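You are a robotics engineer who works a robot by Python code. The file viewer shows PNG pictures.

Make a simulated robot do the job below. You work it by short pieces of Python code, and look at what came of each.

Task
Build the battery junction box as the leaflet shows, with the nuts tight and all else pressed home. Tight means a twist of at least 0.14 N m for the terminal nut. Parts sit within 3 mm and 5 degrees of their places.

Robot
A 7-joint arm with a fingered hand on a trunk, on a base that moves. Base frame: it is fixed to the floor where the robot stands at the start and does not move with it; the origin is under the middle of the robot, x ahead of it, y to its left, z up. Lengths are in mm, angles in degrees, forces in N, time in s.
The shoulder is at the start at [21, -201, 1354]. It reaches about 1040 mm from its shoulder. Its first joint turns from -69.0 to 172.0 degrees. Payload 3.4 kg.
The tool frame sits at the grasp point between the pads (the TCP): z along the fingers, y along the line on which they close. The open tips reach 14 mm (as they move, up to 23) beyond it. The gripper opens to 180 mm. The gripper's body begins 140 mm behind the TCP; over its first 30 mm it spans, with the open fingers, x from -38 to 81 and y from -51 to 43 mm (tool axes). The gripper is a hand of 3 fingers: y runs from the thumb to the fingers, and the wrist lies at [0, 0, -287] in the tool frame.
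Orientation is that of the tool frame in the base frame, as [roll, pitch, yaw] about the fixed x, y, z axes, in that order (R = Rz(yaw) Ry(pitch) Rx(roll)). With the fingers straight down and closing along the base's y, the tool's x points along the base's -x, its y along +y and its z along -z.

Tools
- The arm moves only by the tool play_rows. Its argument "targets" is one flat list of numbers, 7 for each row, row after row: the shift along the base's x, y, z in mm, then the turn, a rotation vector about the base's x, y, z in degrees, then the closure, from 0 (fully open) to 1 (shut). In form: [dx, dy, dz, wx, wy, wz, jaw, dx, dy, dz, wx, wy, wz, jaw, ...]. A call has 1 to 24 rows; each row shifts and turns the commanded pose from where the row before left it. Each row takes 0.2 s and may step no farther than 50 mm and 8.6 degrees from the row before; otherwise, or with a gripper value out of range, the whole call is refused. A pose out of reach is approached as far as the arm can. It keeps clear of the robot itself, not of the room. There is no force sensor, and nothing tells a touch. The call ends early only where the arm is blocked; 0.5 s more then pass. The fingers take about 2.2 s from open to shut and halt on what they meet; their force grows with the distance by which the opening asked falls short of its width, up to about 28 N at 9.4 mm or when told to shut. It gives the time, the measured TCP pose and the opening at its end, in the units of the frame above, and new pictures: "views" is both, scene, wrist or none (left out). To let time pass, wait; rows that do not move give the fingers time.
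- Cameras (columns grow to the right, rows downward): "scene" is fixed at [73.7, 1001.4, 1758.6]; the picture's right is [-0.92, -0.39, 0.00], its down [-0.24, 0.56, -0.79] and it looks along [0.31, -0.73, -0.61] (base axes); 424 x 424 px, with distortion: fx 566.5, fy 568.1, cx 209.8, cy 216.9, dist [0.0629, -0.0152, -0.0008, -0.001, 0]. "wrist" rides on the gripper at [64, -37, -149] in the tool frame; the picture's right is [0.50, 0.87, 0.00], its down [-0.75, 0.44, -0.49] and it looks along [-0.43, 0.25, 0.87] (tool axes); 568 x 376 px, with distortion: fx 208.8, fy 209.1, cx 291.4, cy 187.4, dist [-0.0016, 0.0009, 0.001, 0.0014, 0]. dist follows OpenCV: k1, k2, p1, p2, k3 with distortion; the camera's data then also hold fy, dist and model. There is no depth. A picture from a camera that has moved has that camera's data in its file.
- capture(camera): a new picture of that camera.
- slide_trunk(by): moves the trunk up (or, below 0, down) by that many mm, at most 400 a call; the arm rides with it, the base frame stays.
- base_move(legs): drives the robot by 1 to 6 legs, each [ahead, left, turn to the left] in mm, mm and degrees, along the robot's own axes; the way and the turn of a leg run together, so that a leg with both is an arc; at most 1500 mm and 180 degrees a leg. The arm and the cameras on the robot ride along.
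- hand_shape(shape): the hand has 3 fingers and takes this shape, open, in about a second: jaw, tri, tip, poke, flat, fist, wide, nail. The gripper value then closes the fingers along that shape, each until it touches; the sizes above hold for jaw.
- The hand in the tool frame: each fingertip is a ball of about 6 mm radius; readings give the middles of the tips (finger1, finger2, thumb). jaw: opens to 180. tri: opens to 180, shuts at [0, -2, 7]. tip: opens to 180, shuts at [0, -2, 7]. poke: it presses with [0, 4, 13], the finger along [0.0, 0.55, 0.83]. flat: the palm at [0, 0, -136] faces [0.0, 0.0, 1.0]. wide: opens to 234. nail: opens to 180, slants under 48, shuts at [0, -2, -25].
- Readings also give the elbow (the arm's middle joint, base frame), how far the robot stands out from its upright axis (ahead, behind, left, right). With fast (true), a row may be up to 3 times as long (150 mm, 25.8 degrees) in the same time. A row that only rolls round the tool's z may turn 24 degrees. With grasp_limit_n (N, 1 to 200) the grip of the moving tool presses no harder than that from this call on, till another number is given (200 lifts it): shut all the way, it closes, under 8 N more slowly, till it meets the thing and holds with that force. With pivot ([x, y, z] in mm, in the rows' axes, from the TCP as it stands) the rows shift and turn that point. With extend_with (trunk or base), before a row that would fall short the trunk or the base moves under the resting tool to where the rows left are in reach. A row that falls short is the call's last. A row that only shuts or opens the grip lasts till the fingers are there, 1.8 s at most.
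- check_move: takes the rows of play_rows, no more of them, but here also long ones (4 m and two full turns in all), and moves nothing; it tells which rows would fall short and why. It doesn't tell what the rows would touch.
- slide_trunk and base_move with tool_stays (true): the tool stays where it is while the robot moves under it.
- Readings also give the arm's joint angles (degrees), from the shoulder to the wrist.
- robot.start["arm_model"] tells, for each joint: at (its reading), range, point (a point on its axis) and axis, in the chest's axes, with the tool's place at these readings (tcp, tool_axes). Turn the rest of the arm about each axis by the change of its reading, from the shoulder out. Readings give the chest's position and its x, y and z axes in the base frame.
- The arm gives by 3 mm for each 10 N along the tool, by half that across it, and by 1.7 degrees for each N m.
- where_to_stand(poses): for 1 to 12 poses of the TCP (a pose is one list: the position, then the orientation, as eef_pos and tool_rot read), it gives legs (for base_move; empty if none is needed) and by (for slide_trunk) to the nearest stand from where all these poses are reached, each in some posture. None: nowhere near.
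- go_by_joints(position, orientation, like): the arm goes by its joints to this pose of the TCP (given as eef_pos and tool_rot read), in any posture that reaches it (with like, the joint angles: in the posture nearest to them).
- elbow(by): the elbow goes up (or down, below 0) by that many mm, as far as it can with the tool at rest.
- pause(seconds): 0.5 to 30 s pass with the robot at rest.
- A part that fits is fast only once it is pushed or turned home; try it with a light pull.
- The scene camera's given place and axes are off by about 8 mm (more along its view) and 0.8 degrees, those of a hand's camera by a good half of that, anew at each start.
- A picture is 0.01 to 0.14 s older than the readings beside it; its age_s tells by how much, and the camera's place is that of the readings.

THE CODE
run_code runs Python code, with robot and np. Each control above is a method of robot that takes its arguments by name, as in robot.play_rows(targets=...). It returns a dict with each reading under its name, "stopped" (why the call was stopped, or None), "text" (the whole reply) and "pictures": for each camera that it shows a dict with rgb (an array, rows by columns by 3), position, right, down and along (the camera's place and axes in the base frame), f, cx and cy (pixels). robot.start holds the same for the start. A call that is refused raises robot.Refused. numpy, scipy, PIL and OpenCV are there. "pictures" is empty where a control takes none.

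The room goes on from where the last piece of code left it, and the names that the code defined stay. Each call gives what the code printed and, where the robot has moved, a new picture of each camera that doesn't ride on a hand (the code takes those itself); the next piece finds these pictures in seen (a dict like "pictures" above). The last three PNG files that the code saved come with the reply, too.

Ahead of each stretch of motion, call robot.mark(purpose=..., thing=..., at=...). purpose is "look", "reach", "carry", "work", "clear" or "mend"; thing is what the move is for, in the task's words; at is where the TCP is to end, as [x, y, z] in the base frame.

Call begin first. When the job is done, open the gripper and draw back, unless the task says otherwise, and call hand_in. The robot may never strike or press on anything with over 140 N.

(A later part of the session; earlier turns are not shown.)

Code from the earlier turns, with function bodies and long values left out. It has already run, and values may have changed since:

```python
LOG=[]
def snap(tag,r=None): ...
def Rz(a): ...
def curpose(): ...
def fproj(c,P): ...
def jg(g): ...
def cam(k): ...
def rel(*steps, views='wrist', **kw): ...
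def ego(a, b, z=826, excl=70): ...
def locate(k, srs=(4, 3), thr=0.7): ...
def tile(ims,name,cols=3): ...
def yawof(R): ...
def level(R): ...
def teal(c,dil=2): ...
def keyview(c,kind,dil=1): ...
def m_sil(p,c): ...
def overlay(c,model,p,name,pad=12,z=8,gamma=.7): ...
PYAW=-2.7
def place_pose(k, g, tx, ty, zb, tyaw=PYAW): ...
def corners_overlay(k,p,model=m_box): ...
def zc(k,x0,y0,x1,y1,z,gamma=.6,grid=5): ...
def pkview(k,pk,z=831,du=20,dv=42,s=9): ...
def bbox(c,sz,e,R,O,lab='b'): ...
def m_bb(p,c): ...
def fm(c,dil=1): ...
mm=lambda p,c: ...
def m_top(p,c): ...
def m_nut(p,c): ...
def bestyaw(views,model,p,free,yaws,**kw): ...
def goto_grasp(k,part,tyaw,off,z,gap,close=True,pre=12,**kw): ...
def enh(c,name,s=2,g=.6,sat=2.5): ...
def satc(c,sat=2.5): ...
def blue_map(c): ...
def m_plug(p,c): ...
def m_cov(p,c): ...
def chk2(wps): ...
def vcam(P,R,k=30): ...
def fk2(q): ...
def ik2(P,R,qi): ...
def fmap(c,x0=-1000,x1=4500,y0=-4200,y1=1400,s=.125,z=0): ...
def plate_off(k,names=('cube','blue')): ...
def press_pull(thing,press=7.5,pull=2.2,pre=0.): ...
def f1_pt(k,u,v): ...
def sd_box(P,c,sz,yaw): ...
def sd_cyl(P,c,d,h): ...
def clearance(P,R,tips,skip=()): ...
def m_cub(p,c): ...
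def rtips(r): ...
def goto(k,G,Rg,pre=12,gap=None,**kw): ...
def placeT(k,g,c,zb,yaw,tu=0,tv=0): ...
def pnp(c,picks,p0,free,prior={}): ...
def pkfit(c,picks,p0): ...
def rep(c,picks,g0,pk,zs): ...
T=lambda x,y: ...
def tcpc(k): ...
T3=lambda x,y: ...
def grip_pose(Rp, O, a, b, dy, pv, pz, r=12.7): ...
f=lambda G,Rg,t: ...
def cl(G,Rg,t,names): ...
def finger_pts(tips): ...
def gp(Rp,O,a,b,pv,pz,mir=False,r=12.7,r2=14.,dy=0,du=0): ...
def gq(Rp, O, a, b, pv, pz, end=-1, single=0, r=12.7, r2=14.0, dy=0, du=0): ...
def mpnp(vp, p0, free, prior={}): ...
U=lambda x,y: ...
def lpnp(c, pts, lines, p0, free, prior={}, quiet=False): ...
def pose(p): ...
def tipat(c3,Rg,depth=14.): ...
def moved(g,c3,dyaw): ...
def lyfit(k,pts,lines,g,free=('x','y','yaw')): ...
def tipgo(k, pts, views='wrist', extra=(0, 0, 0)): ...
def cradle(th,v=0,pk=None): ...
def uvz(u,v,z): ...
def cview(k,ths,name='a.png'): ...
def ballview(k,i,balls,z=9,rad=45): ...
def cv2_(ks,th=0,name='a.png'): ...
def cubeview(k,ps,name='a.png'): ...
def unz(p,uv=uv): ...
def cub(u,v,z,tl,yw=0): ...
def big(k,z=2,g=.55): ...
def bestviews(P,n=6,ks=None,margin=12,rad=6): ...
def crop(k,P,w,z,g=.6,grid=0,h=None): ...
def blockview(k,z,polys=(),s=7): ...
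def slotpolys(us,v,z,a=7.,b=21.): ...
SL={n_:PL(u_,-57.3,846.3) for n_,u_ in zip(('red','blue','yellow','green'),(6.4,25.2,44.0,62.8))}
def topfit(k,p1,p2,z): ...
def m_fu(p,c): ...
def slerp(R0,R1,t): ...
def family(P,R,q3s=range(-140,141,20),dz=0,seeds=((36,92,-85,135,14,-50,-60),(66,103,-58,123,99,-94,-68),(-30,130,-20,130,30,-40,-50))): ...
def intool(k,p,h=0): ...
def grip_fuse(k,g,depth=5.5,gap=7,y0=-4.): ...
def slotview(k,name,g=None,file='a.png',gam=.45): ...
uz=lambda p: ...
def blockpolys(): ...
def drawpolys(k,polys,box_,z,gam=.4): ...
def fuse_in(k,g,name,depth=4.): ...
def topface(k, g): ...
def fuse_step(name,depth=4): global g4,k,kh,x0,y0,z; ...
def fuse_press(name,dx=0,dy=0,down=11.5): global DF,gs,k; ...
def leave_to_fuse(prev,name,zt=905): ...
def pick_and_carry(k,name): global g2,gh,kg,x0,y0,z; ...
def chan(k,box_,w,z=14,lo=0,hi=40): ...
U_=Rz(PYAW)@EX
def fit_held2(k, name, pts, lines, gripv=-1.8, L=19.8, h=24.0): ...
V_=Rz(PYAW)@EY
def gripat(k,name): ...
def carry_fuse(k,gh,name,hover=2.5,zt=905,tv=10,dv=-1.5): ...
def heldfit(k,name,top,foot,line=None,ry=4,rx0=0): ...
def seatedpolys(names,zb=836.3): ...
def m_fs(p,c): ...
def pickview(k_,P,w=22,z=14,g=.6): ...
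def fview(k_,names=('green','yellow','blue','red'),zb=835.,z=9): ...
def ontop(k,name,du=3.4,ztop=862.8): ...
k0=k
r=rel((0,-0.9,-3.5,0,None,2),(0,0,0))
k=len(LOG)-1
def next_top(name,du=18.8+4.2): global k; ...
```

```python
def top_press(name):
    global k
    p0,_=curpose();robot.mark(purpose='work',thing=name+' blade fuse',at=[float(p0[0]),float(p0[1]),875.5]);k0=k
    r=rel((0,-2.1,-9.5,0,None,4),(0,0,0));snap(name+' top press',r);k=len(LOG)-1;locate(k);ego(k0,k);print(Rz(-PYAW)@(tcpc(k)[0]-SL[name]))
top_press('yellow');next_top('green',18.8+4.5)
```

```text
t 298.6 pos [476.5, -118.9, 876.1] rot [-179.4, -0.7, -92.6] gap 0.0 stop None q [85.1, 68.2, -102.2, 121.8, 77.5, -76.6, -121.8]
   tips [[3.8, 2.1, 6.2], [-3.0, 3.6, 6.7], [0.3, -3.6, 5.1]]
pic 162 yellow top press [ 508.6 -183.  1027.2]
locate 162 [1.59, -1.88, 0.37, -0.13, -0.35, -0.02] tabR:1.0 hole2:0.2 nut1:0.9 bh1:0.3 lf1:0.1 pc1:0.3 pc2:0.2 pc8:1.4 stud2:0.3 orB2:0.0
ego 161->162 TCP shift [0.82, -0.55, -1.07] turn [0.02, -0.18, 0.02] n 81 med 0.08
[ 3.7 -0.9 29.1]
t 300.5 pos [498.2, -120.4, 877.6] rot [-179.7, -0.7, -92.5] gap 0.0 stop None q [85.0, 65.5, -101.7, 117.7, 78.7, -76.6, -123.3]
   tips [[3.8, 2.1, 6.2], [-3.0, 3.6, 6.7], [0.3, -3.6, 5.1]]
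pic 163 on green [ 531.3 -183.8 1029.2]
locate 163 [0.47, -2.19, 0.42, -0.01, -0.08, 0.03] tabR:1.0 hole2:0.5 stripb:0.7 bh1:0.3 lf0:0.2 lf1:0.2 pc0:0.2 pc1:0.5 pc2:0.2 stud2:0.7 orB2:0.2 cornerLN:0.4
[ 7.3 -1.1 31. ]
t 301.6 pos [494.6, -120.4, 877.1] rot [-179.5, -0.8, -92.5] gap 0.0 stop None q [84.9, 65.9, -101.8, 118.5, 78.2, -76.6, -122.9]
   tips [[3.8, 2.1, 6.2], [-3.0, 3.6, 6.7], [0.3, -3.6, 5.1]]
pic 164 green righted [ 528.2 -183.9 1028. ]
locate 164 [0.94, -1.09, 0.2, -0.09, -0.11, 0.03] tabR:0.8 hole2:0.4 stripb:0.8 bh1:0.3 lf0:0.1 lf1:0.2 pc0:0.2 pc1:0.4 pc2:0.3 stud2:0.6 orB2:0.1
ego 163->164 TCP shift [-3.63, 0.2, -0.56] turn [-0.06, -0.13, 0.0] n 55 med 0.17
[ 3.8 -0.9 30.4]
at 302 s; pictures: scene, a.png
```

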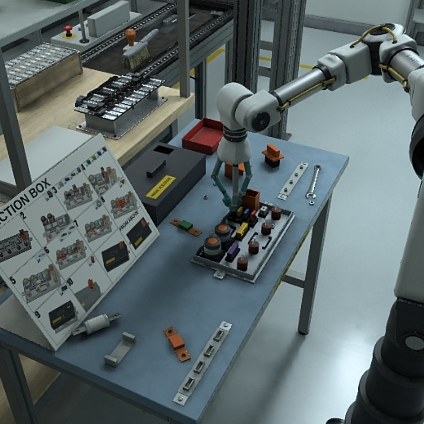

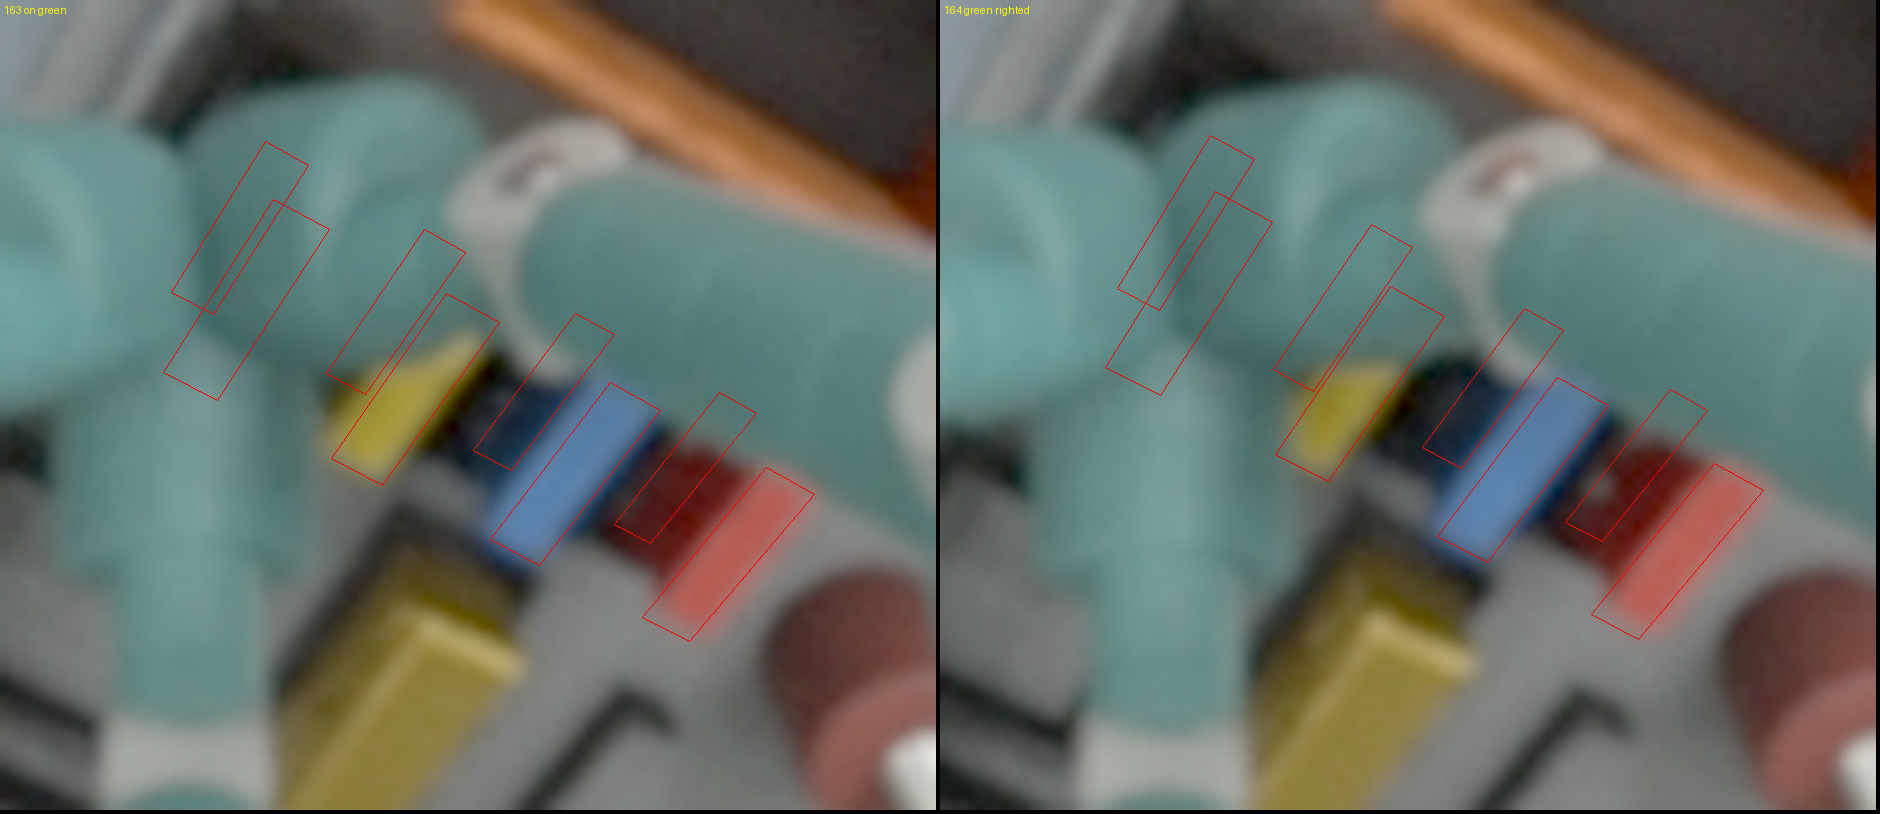

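```python
p0,_=curpose();robot.mark(purpose='work',thing='green blade fuse',at=[float(p0[0]),float(p0[1]),875.5]);k0=k
r=rel((-0.9,-2.1,-9.5,0,None,4),(0,0,0));snap('green top press',r);k=len(LOG)-1;locate(k);ego(k0,k);print(Rz(-PYAW)@(tcpc(k)[0]-SL['green']))
robot.mark(purpose='work',thing='red blade fuse',at=[437.5,-119,875.5])
r=rel((0.3,2.1,10,0,None,2),(*(-6*U_)[:2],8,0,None,1),(*(-51*U_)[:2],0,0,None,2),(0,0,-7,0,None,2),(0,0,0));snap('over red',r);k=len(LOG)-1;locate(k);print(Rz(-PYAW)@(tcpc(k)[0]-SL['red']))
tile([fview(k,()),fview(k,zb=838.3)],'a.png',2)
```

```text
t 302.7 pos [495.0, -122.2, 876.2] rot [-179.5, -0.7, -92.5] gap 0.0 stop None q [84.4, 65.8, -101.7, 118.0, 78.0, -76.2, -123.3]
   tips [[3.8, 2.1, 6.2], [-3.0, 3.6, 6.7], [0.3, -3.6, 5.1]]
pic 165 green top press [ 526.7 -183.8 1026.2]
locate 165 [0.4, -1.88, -0.97, -0.15, -0.15, -0.01] tabR:0.9 hole2:0.4 stripb:0.6 bh1:0.2 lf0:0.1 lf1:0.3 pc0:0.1 pc1:0.5 pc2:0.5 stud2:0.5 orB2:0.2
ego 164->165 TCP shift [0.29, -0.68, -1.24] turn [-0.05, -0.21, 0.04] n 61 med 0.09
[ 3.4 -1.2 29.4]
t 304.5 pos [435.6, -117.6, 878.3] rot [-179.6, -0.7, -92.6] gap 0.0 stop None q [82.8, 72.4, -101.6, 129.0, 74.6, -77.2, -118.4]
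   tips [[3.8, 2.1, 6.2], [-3.0, 3.6, 6.7], [0.3, -3.6, 5.1]]
pic 166 over red [ 469.3 -181.2 1028.5]
locate 166 [0.75, -0.87, 0.73, -0.08, -0.19, 0.14] tabR:1.5 hole1:0.2 hole2:0.3 nut1:0.9 pc5:1.2 stud1:1.5
[ 1.2  0.2 30.7]
at 305 s; pictures: scene, a.png
```

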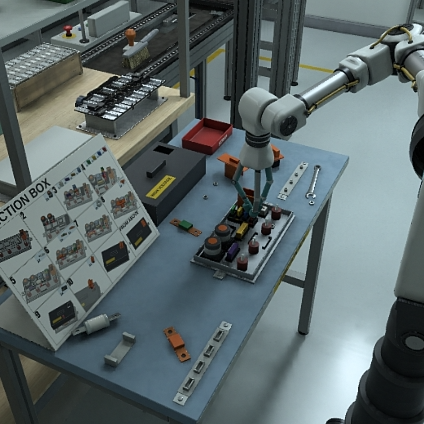

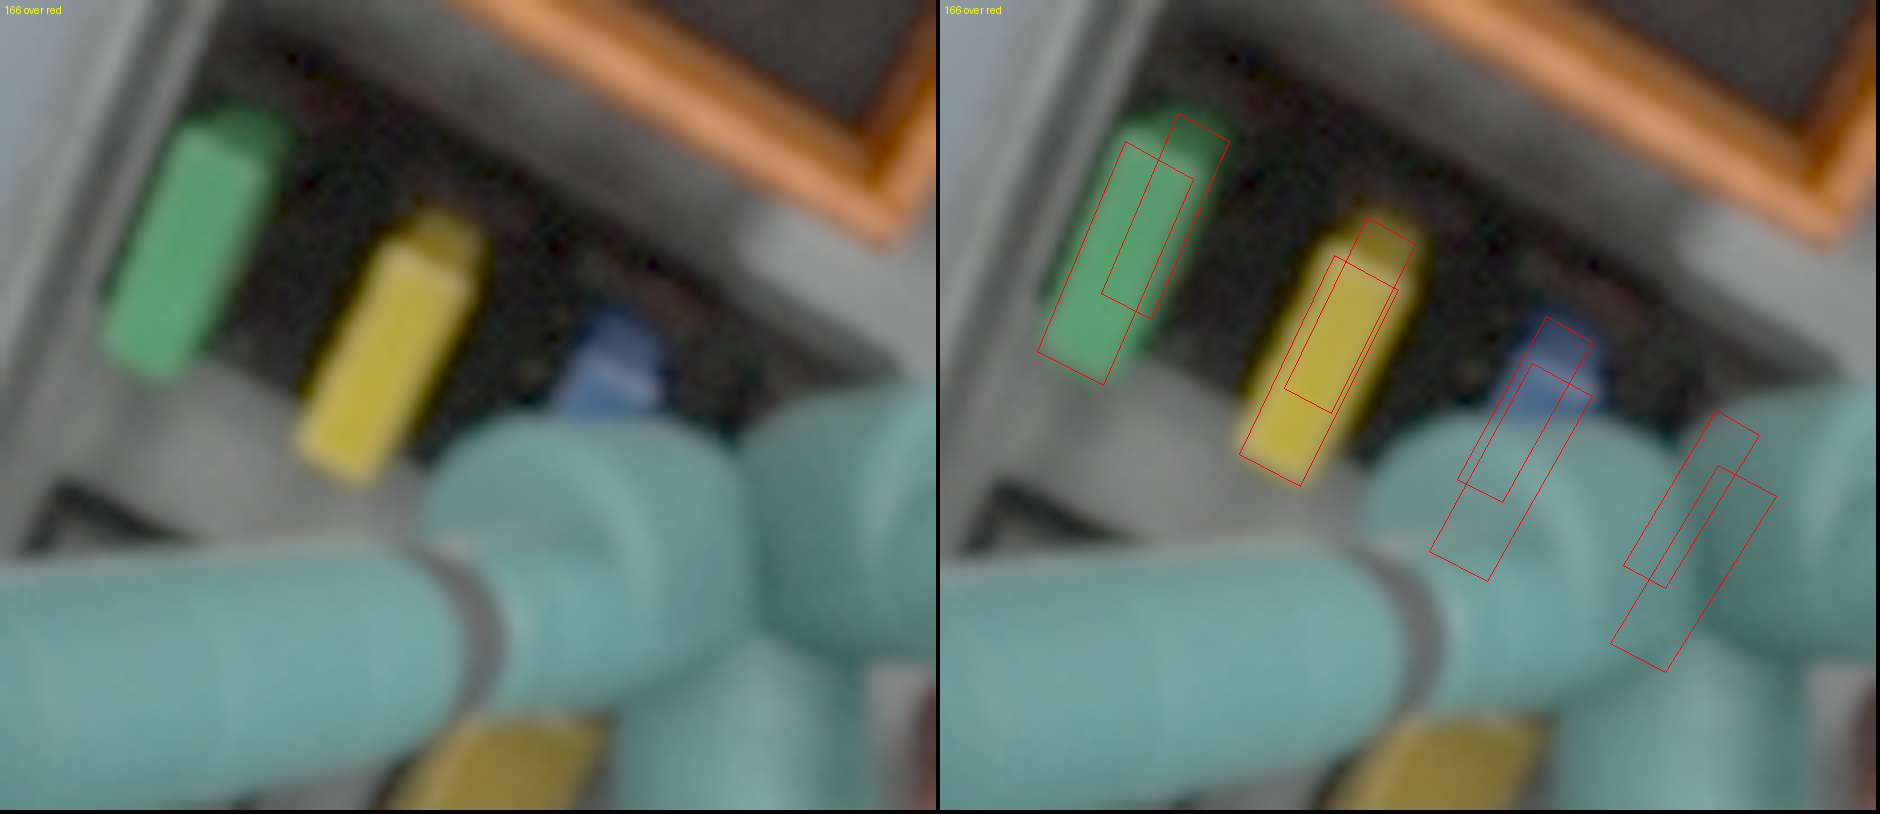

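```python
k0=k
r=rel((0,-2.8,-10.5,0,None,4),(0,0,0));snap('red top press',r);k=len(LOG)-1;locate(k);ego(k0,k);print(Rz(-PYAW)@(tcpc(k)[0]-SL['red']))
r=rel((0,2.3,10.5,0,None,2),(*(-5*U_)[:2],4,0,None,1),(*(-19*U_)[:2],0,0,None,2),(0,0,-13,0,None,2),(0,0,0));snap('beside red',r);k=len(LOG)-1;locate(k);print(Rz(-PYAW)@(tcpc(k)[0]-SL['red']));k0=k
r=rel((*(4*U_)[:2],0,0,None,2),(0,0,0));snap('red nudge',r);k=len(LOG)-1;locate(k);ego(k0,k);print(Rz(-PYAW)@(tcpc(k)[0]-SL['red']))
tile([fview(k0,zb=838.3),fview(k,zb=838.3)],'a.png',2)
```

```text
t 305.6 pos [437.5, -117.5, 875.6] rot [-179.4, -0.6, -92.4] gap 0.0 stop None q [82.3, 72.3, -101.5, 128.3, 74.4, -76.5, -119.1]
   tips [[3.8, 2.1, 6.2], [-3.3, 1.2, 6.2], [0.3, -3.6, 5.1]]
pic 167 red top press [ 471.  -180.6 1026.6]
locate 167 [1.68, -0.56, 0.91, -0.1, -0.09, 0.06] tabR:1.6 hole1:0.2 hole2:0.2 nut1:1.1 pc5:1.3 stud1:1.6
ego 166->167 TCP shift [0.76, 0.6, -2.05] turn [0.05, -0.32, 0.13] n 84 med 0.08
[ 2.   0.8 28.8]
t 307.5 pos [411.5, -118.2, 867.5] rot [-179.8, -0.7, -92.6] gap 0.0 stop None q [80.3, 74.6, -102.0, 132.3, 71.7, -76.4, -116.8]
   tips [[3.8, 2.1, 6.2], [-2.9, 3.4, 7.1], [0.3, -3.6, 5.1]]
pic 168 beside red [ 444.7 -180.  1018. ]
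locate 168 [0.61, -2.03, 0.69, 0.0, -0.39, 0.01] hole2:1.4 nut1:0.2 pc0:0.2 pc5:0.7 stud1:2.2 stud2:1.4 cornerLN:0.6
[-22.7  -0.4  19.7]
t 308.3 pos [414.8, -118.5, 866.5] rot [-179.8, -0.7, -92.6] gap 0.0 stop None q [80.3, 74.3, -101.9, 131.8, 71.9, -76.4, -117.1]
   tips [[3.8, 2.1, 6.2], [-2.9, 3.4, 7.1], [0.3, -3.6, 5.1]]
pic 169 red nudge [ 449.  -182.2 1017.1]
locate 169 [0.85, -0.23, 1.41, -0.07, -0.29, 0.06] hole1:0.9 hole2:0.9 nut1:0.2 fh1:0.8 pc0:0.2 pc5:0.7 stud1:1.3 stud2:1.2 cornerLN:0.7
ego 168->169 TCP shift [3.23, -0.56, -0.36] turn [0.02, 0.09, -0.05] n 96 med 0.20
[-19.8  -0.9  19.1]
at 308 s; pictures: scene, a.png
```

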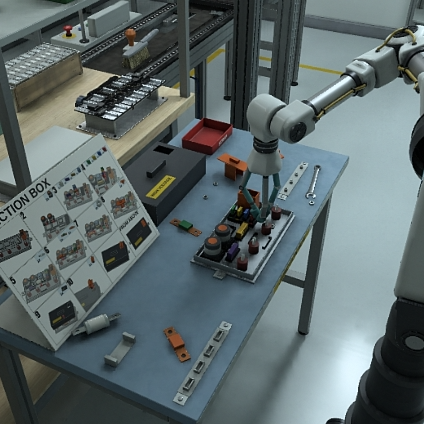

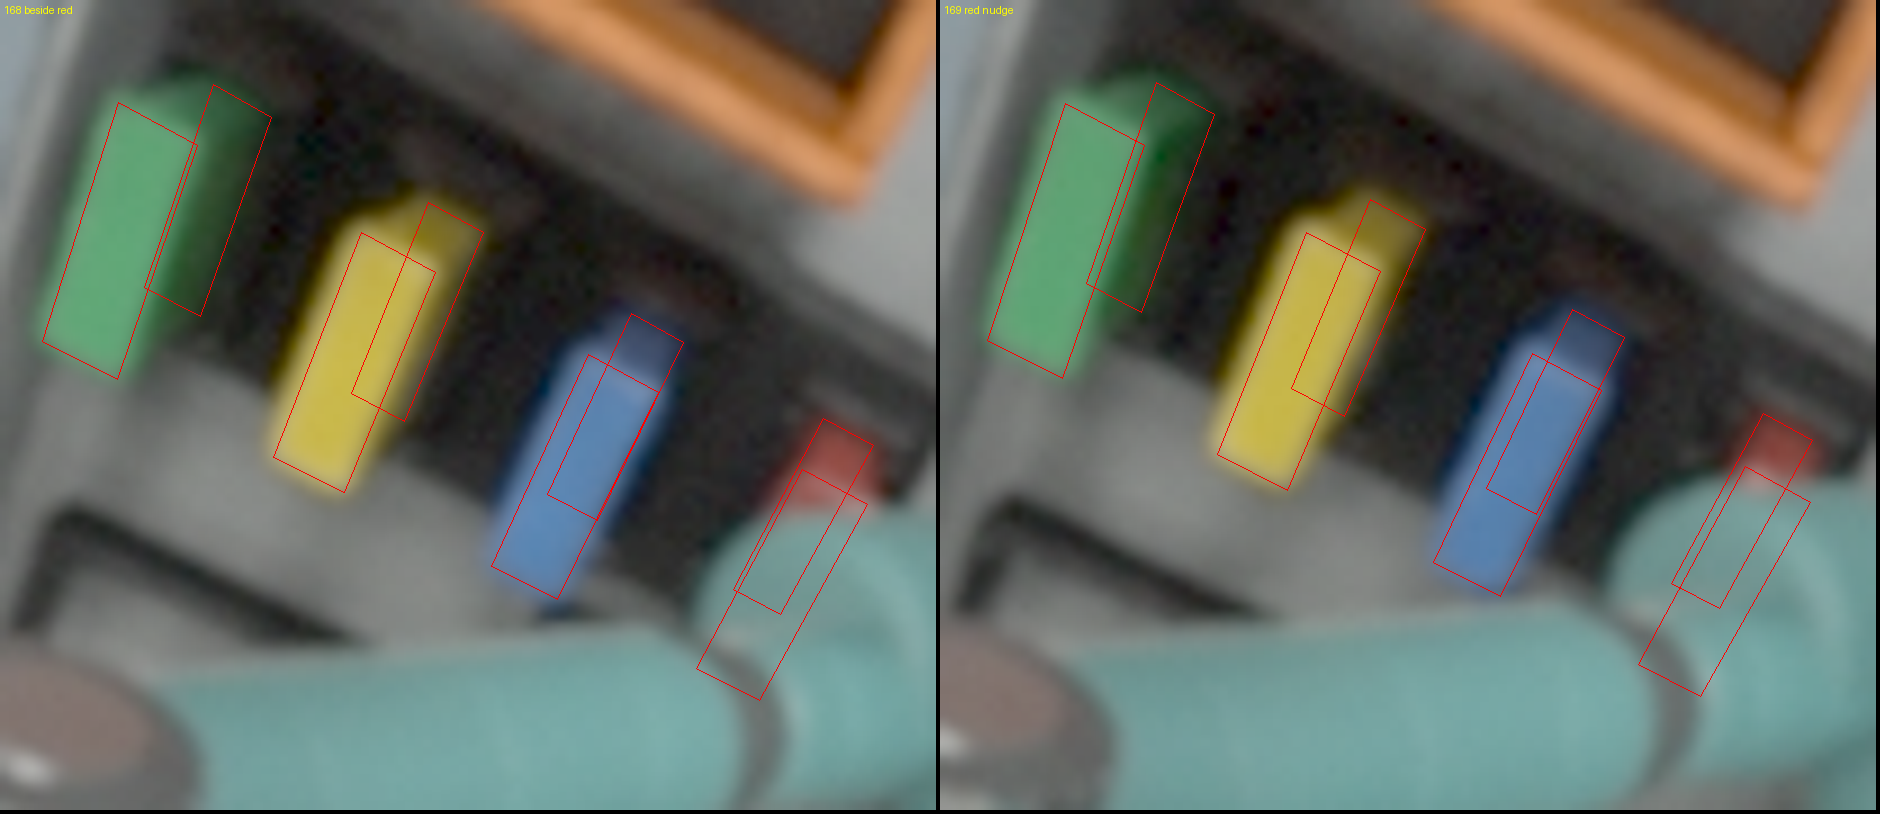

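```python
r=rel((*(3*U_)[:2],0,0,None,2),(0,0,0));snap('red nudge 2',r);k=len(LOG)-1;locate(k);ego(k0,k);print(Rz(-PYAW)@(tcpc(k)[0]-SL['red']))
def rview(k_,n_='red'):
    u=fproj(cam(k_),np.array([SL[n_]+[0,-9,8]]))[0].astype(int);return drawpolys(k_,seatedpolys((n_,),838.3),(u[0]-18,u[1]-14,u[0]+18,u[1]+18),16,.5)
tile([rview(k_) for k_ in (k-2,k-1,k)],'a.png',3)
```

```text
t 308.9 pos [418.0, -117.6, 866.5] rot [-179.8, -0.7, -92.6] gap 0.0 stop None q [80.3, 74.0, -101.8, 131.2, 72.1, -76.4, -117.3]
   tips [[3.8, 2.1, 6.2], [-2.9, 3.4, 7.1], [0.3, -3.6, 5.1]]
pic 170 red nudge 2 [ 451.7 -180.6 1016.5]
locate 170 [1.74, -1.35, 0.26, 0.02, -0.37, -0.07] hole2:1.6 nut1:0.1 fh1:0.6 pc0:0.5 pc5:0.5 stud1:2.2 stud2:1.0 cornerLN:0.4
ego 168->170 TCP shift [6.63, -0.82, -0.59] turn [0.0, 0.16, 0.12] n 96 med 0.34
[-16.8  -1.   18.9]
at 309 s; pictures: scene, a.png
```

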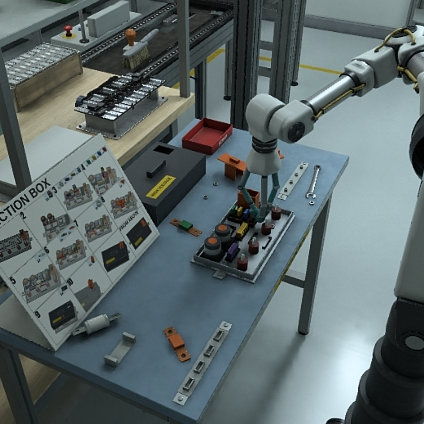

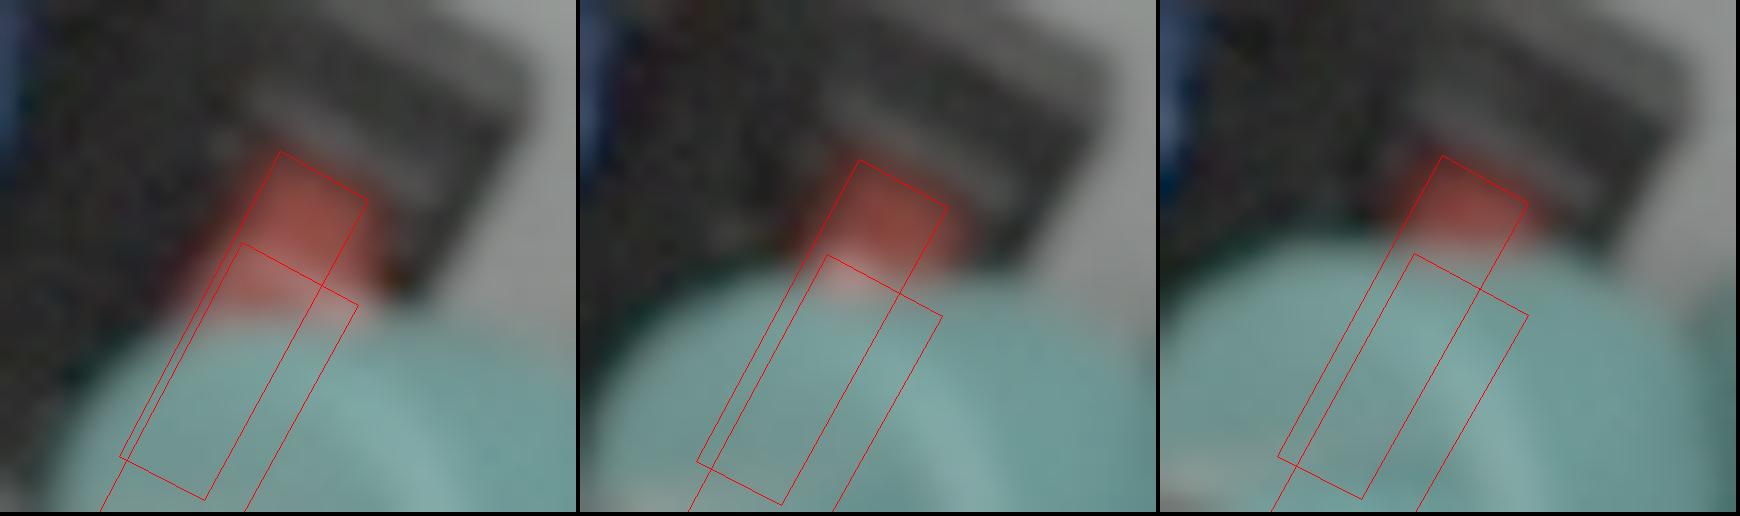

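```python
r=rel((*(-1.5*U_+2*V_)[:2],0,0,None,1),(*(1.5*U_+5*V_)[:2],0,0,None,1),(*(2*U_)[:2],0,0,None,2),(0,0,0));snap('red nudge 3',r);k=len(LOG)-1;locate(k);ego(k-1,k);print(Rz(-PYAW)@(tcpc(k)[0]-SL['red']))
tile([rview(k_) for k_ in (k-3,k-1,k)],'a.png',3)
```

```text
t 310.1 pos [421.4, -110.6, 866.4] rot [-179.8, -0.7, -92.6] gap 0.0 stop None q [82.2, 72.7, -103.9, 131.2, 72.2, -75.9, -116.0]
   tips [[3.8, 2.1, 6.2], [-2.9, 3.4, 7.1], [0.2, -2.5, 5.9]]
pic 171 red nudge 3 [ 455.1 -174.1 1017.4]
locate 171 [1.83, -0.08, 1.38, -0.19, -0.32, -0.01] hole2:0.9 nut1:0.3 pc0:0.4 pc5:0.8 stud1:1.6 stud2:1.1 cornerLN:0.5
ego 170->171 TCP shift [2.8, 8.95, 1.4] turn [-0.54, 0.22, -0.08] n 99 med 0.46
[-15.1   7.4  19.6]
at 310 s; pictures: scene, a.png
```

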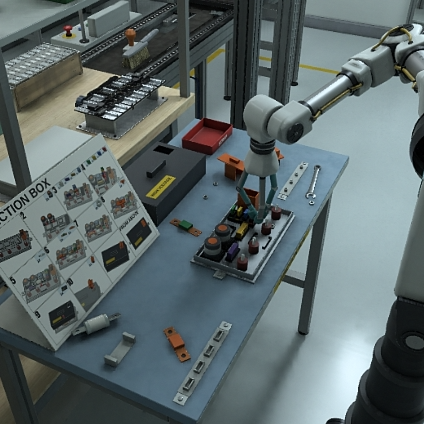

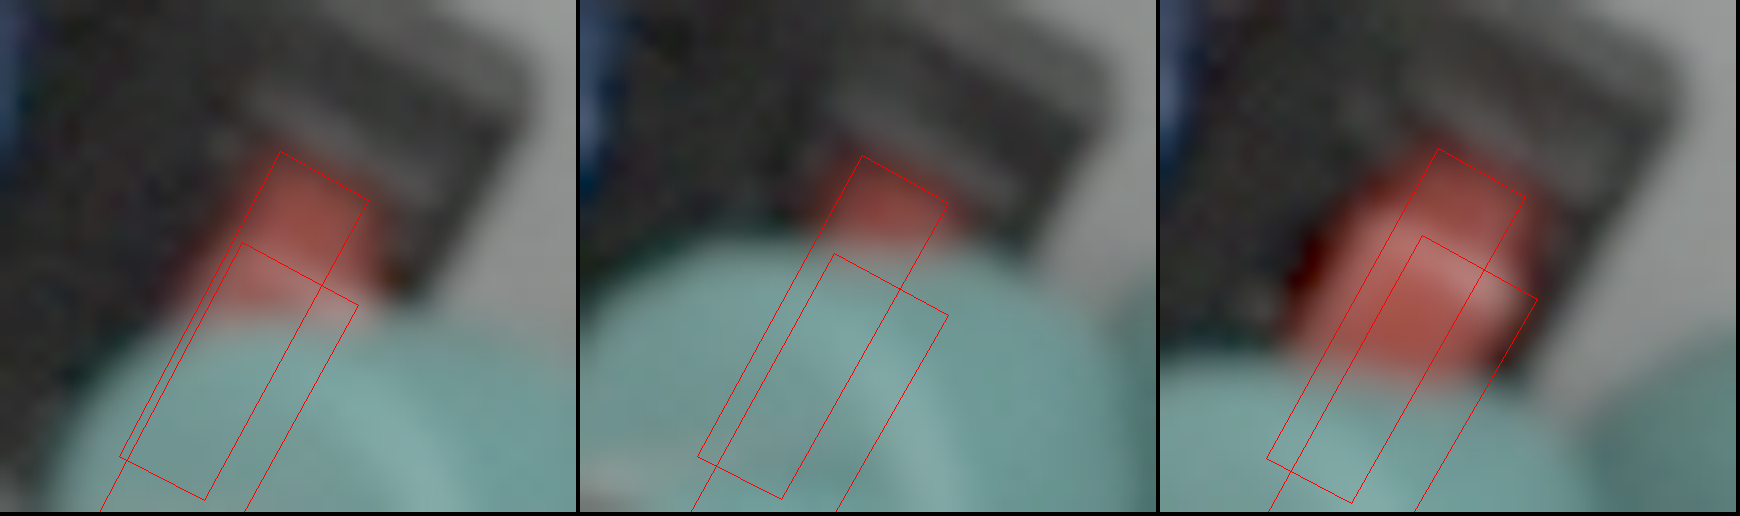

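```python
r=rel((*(-6*U_)[:2],2,0,None,2),(*(-3*V_)[:2],12,0,None,1),(0,0,0));snap('red after nudge',r);k=len(LOG)-1;locate(k);print(Rz(-PYAW)@(tcpc(k)[0]-SL['red']))
tile([rview(k_) for k_ in (k-4,k-1,k)],'a.png',3);fview(k,zb=838.3).save('b.png')
```

```text
t 311.1 pos [414.2, -112.7, 881.3] rot [-179.7, -0.7, -92.6] gap 0.0 stop None q [83.1, 74.3, -102.9, 132.9, 73.4, -77.4, -116.4]
   tips [[3.8, 2.1, 6.2], [-2.9, 3.4, 7.1], [0.8, -3.9, 5.2]]
pic 172 red after nudge [ 448.3 -178.  1031.3]
locate 172 [0.72, -0.06, 1.07, -0.11, -0.4, -0.05] hole1:0.8 hole2:1.2 nut1:0.3 pk1:0.5 fh1:0.6 pc0:0.2 pc5:0.6 stud1:1.8 stud2:1.3 cornerLN:0.4
[-20.1   3.6  33.7]
at 311 s; pictures: scene, a.png, b.png
```

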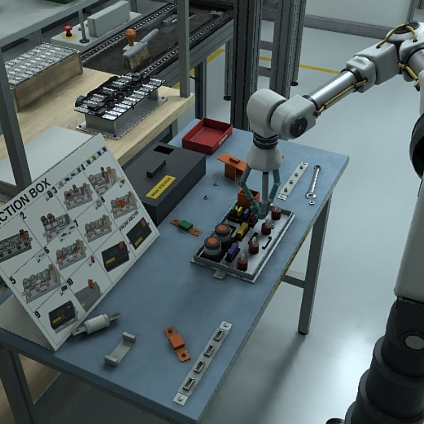

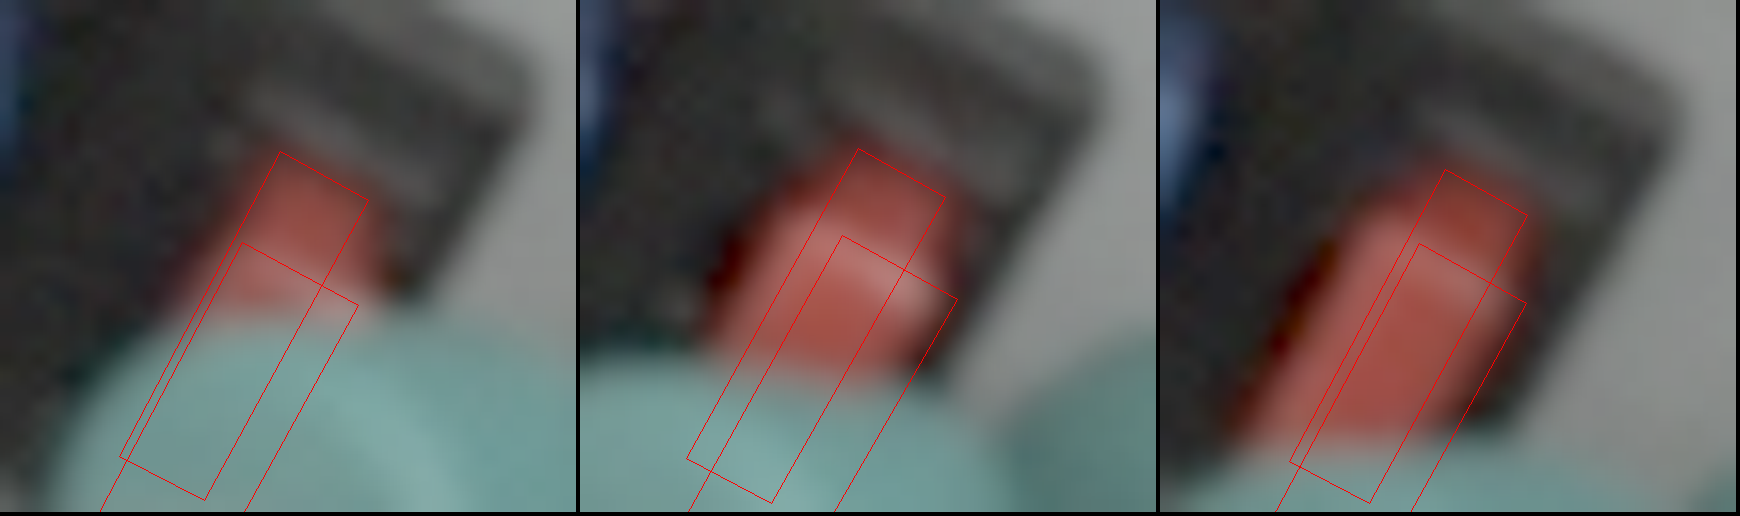

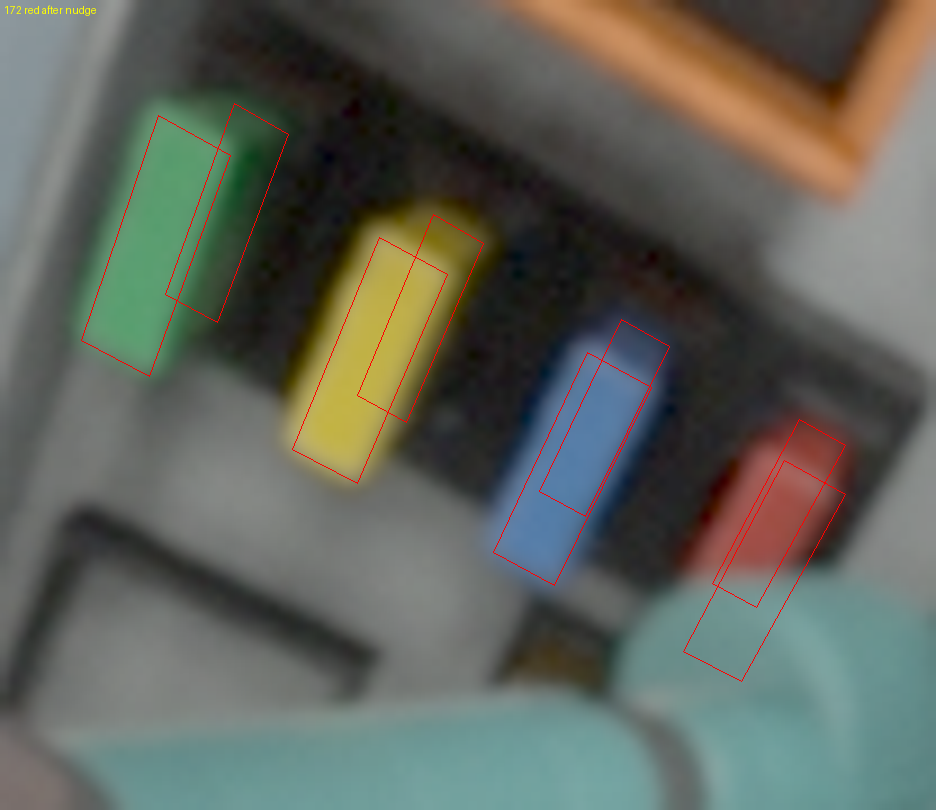

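```python
robot.mark(purpose='mend',thing='red blade fuse',at=[438,-119,875.5])
r=rel((*(12*U_-2*V_)[:2],2,0,None,1),(*(13.3*U_-2.3*V_)[:2],0,0,None,1),(0,0,-6.6,0,None,2),(0,0,0));snap('on red',r);k=len(LOG)-1;locate(k);k0=k;print(Rz(-PYAW)@(tcpc(k)[0]-SL['red']))
r=rel((*(-3.1*U_)[:2],-0.2,0,None,2),(0,0,0));snap('red righted',r);k=len(LOG)-1;locate(k);ego(k0,k)
r=rel((-0.6,-2.0,-8.5,0,None,4),(0,0,0));snap('red top press 2',r);k=len(LOG)-1;locate(k);ego(k0,k);print(Rz(-PYAW)@(tcpc(k)[0]-SL['red']))
robot.mark(purpose='clear',thing='red blade fuse',at=[425,-100,915])
r=rel((0.4,2,10,0,None,2),(0,0,10,0,None,1),(-12,18,20,0,None,1),(0,0,0));snap('fuses done',r);k=len(LOG)-1;locate(k)
tile([fview(k,()),fview(k,zb=838.3)],'a.png',2);big(k).save('b.png')
```

```text
t 312.2 pos [441.1, -119.4, 877.0] rot [-179.8, -0.7, -92.7] gap 0.0 stop None q [83.0, 71.8, -101.9, 128.0, 74.9, -77.0, -118.9]
   tips [[3.8, 2.1, 6.2], [-2.9, 3.4, 7.1], [0.8, -3.9, 5.2]]
pic 173 on red [ 473.1 -181.5 1028.8]
locate 173 [0.79, -2.06, 0.34, -0.01, -0.45, -0.0] tabR:1.1 hole2:1.2 nut1:1.1 fh1:0.3 pc5:0.8 stud1:1.0
[ 6.  -0.7 30.8]
t 313.0 pos [437.9, -117.1, 877.5] rot [-179.7, -0.7, -92.6] gap 0.0 stop None q [82.8, 72.2, -101.9, 128.6, 74.6, -77.0, -118.5]
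   tips [[3.8, 2.1, 6.2], [-2.9, 3.4, 7.1], [0.8, -3.9, 5.2]]
pic 174 red righted [ 471.4 -182.7 1027.9]
locate 174 [1.6, -0.04, 0.79, -0.06, -0.39, -0.08] tabR:0.9 hole2:0.8 nut1:0.7 fh1:0.9 pc0:0.2 pc5:1.1 stud1:1.8
ego 173->174 TCP shift [-3.22, 0.65, 0.03] turn [0.05, -0.11, 0.03] n 88 med 0.19
t 314.0 pos [440.2, -118.3, 876.6] rot [-179.4, -0.7, -92.5] gap 0.0 stop None q [82.5, 72.2, -101.9, 128.1, 74.3, -76.6, -119.1]
   tips [[3.8, 2.1, 6.2], [-2.9, 3.4, 7.1], [0.8, -3.9, 5.2]]
pic 175 red top press 2 [ 470.9 -182.  1028.4]
locate 175 [2.42, -1.9, 1.34, -0.01, -0.45, -0.07] tabR:0.8 hole1:0.7 hole2:1.2 nut1:0.7 fh1:0.7 pc5:0.8 stud1:1.3
ego 173->175 TCP shift [-2.73, -0.19, -0.9] turn [0.04, -0.43, 0.1] n 88 med 0.17
[ 2.9 -1.7 29.3]
t 315.6 pos [427.2, -101.5, 908.0] rot [-179.7, -0.7, -92.5] gap 0.0 stop None q [84.7, 72.5, -99.3, 132.8, 77.3, -80.9, -115.6]
   tips [[3.8, 2.1, 6.2], [-2.9, 3.4, 7.1], [0.8, -3.9, 5.2]]
pic 176 fuses done [ 460.5 -165.  1058.2]
locate 176 [1.09, -0.04, 0.18, -0.01, -0.24, -0.01] hole1:0.9 hole2:1.4 nut1:0.4 pk1:1.5 slot1:0.6 fh1:0.6 pc5:0.3 pc9:0.1 stud1:1.6
at 316 s; pictures: scene, a.png, b.png
```

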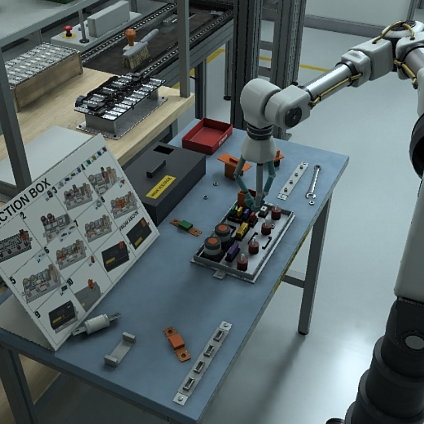

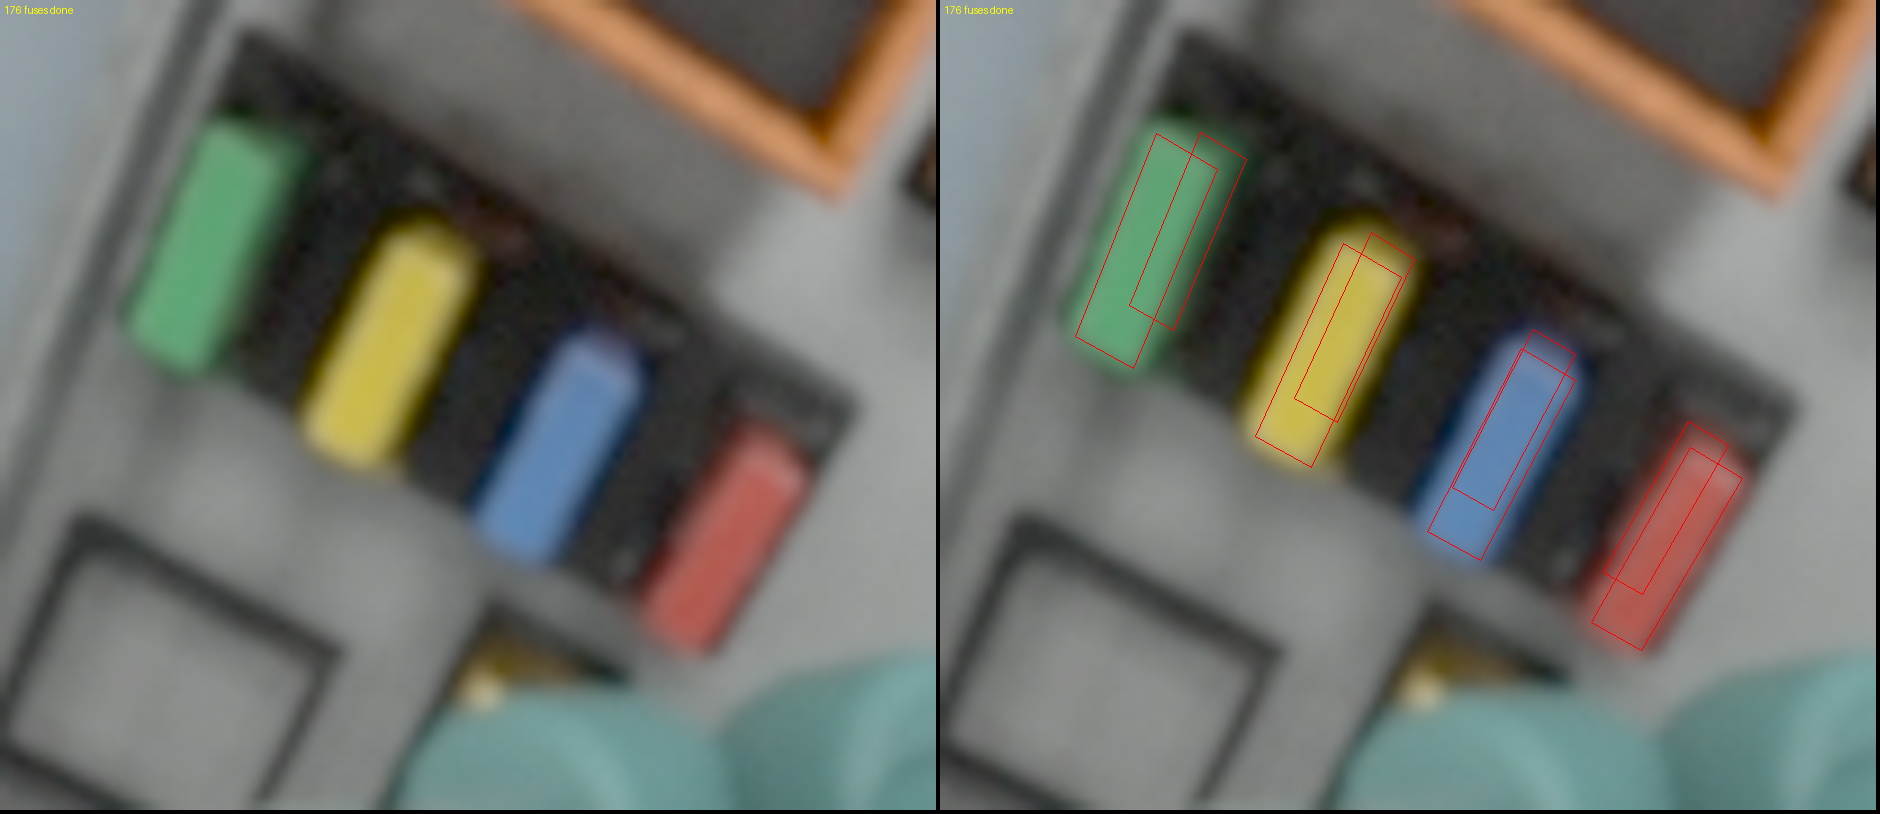

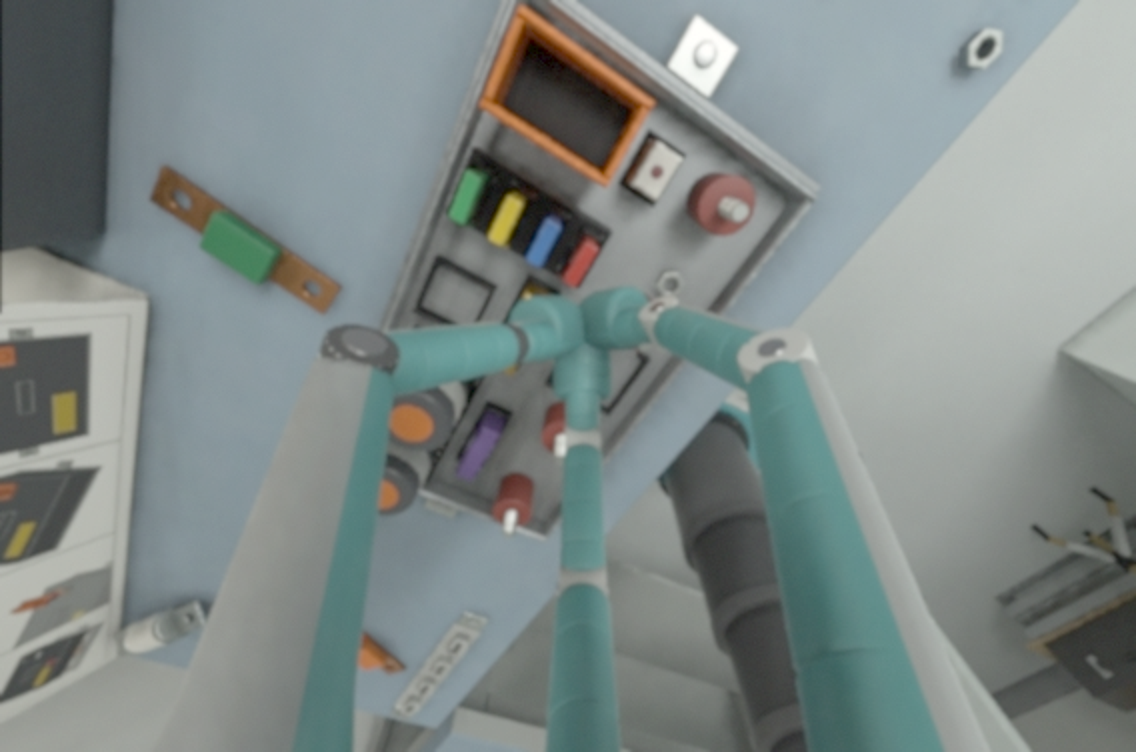

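```python
OBJ={'main':(612,352,832),'bus':(440,325,824),'shunt':(591,-36,824),'nutP':(382.6,-124.6,829)}
for n_,p_ in OBJ.items(): print(n_,[(a,b) for a,b,c_ in bestviews(p_,14,rad=10,margin=25)])
```

```text
main [(210, 31), (210, 32), (210, 33), (222, 34), (236, 7), (236, 8), (244, 126), (251, 20), (278, 45), (278, 46), (279, 111), (281, 44), (285, 118), (291, 110)]
bus [(154, 31), (154, 32), (154, 33), (161, 7), (161, 8), (180, 30), (216, 118), (228, 117), (229, 11), (230, 12), (231, 10), (238, 6), (254, 9), (259, 20)]
shunt [(148, 139), (149, 138), (150, 137), (152, 136), (158, 24), (160, 23), (160, 29), (161, 27), (161, 28), (165, 26), (167, 22), (169, 25), (171, 140), (172, 135)]
nutP [(135, 79), (136, 66), (137, 65), (138, 64), (138, 73), (139, 63), (139, 67), (139, 72), (139, 74), (140, 75), (141, 61), (141, 78), (142, 58), (142, 59)]
at 316 s; pictures: none, as the robot has not moved
```

```python
tile([crop(k_,OBJ['main'],70,4,.7,10) for k_ in (31,34,7,20,109,35)],'a.png',3)
tile([crop(k_,OBJ['bus'],75,4,.7,10) for k_ in (31,7,117)]+[crop(k_,OBJ['shunt'],75,4,.7,10) for k_ in (139,24,176)],'b.png',3)
tile([crop(k_,OBJ['nutP'],40,7,.7,5) for k_ in (79,66,61,140,80,176)],'c.png',3)
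```

```text
at 316 s; pictures: a.png, b.png, c.png
```

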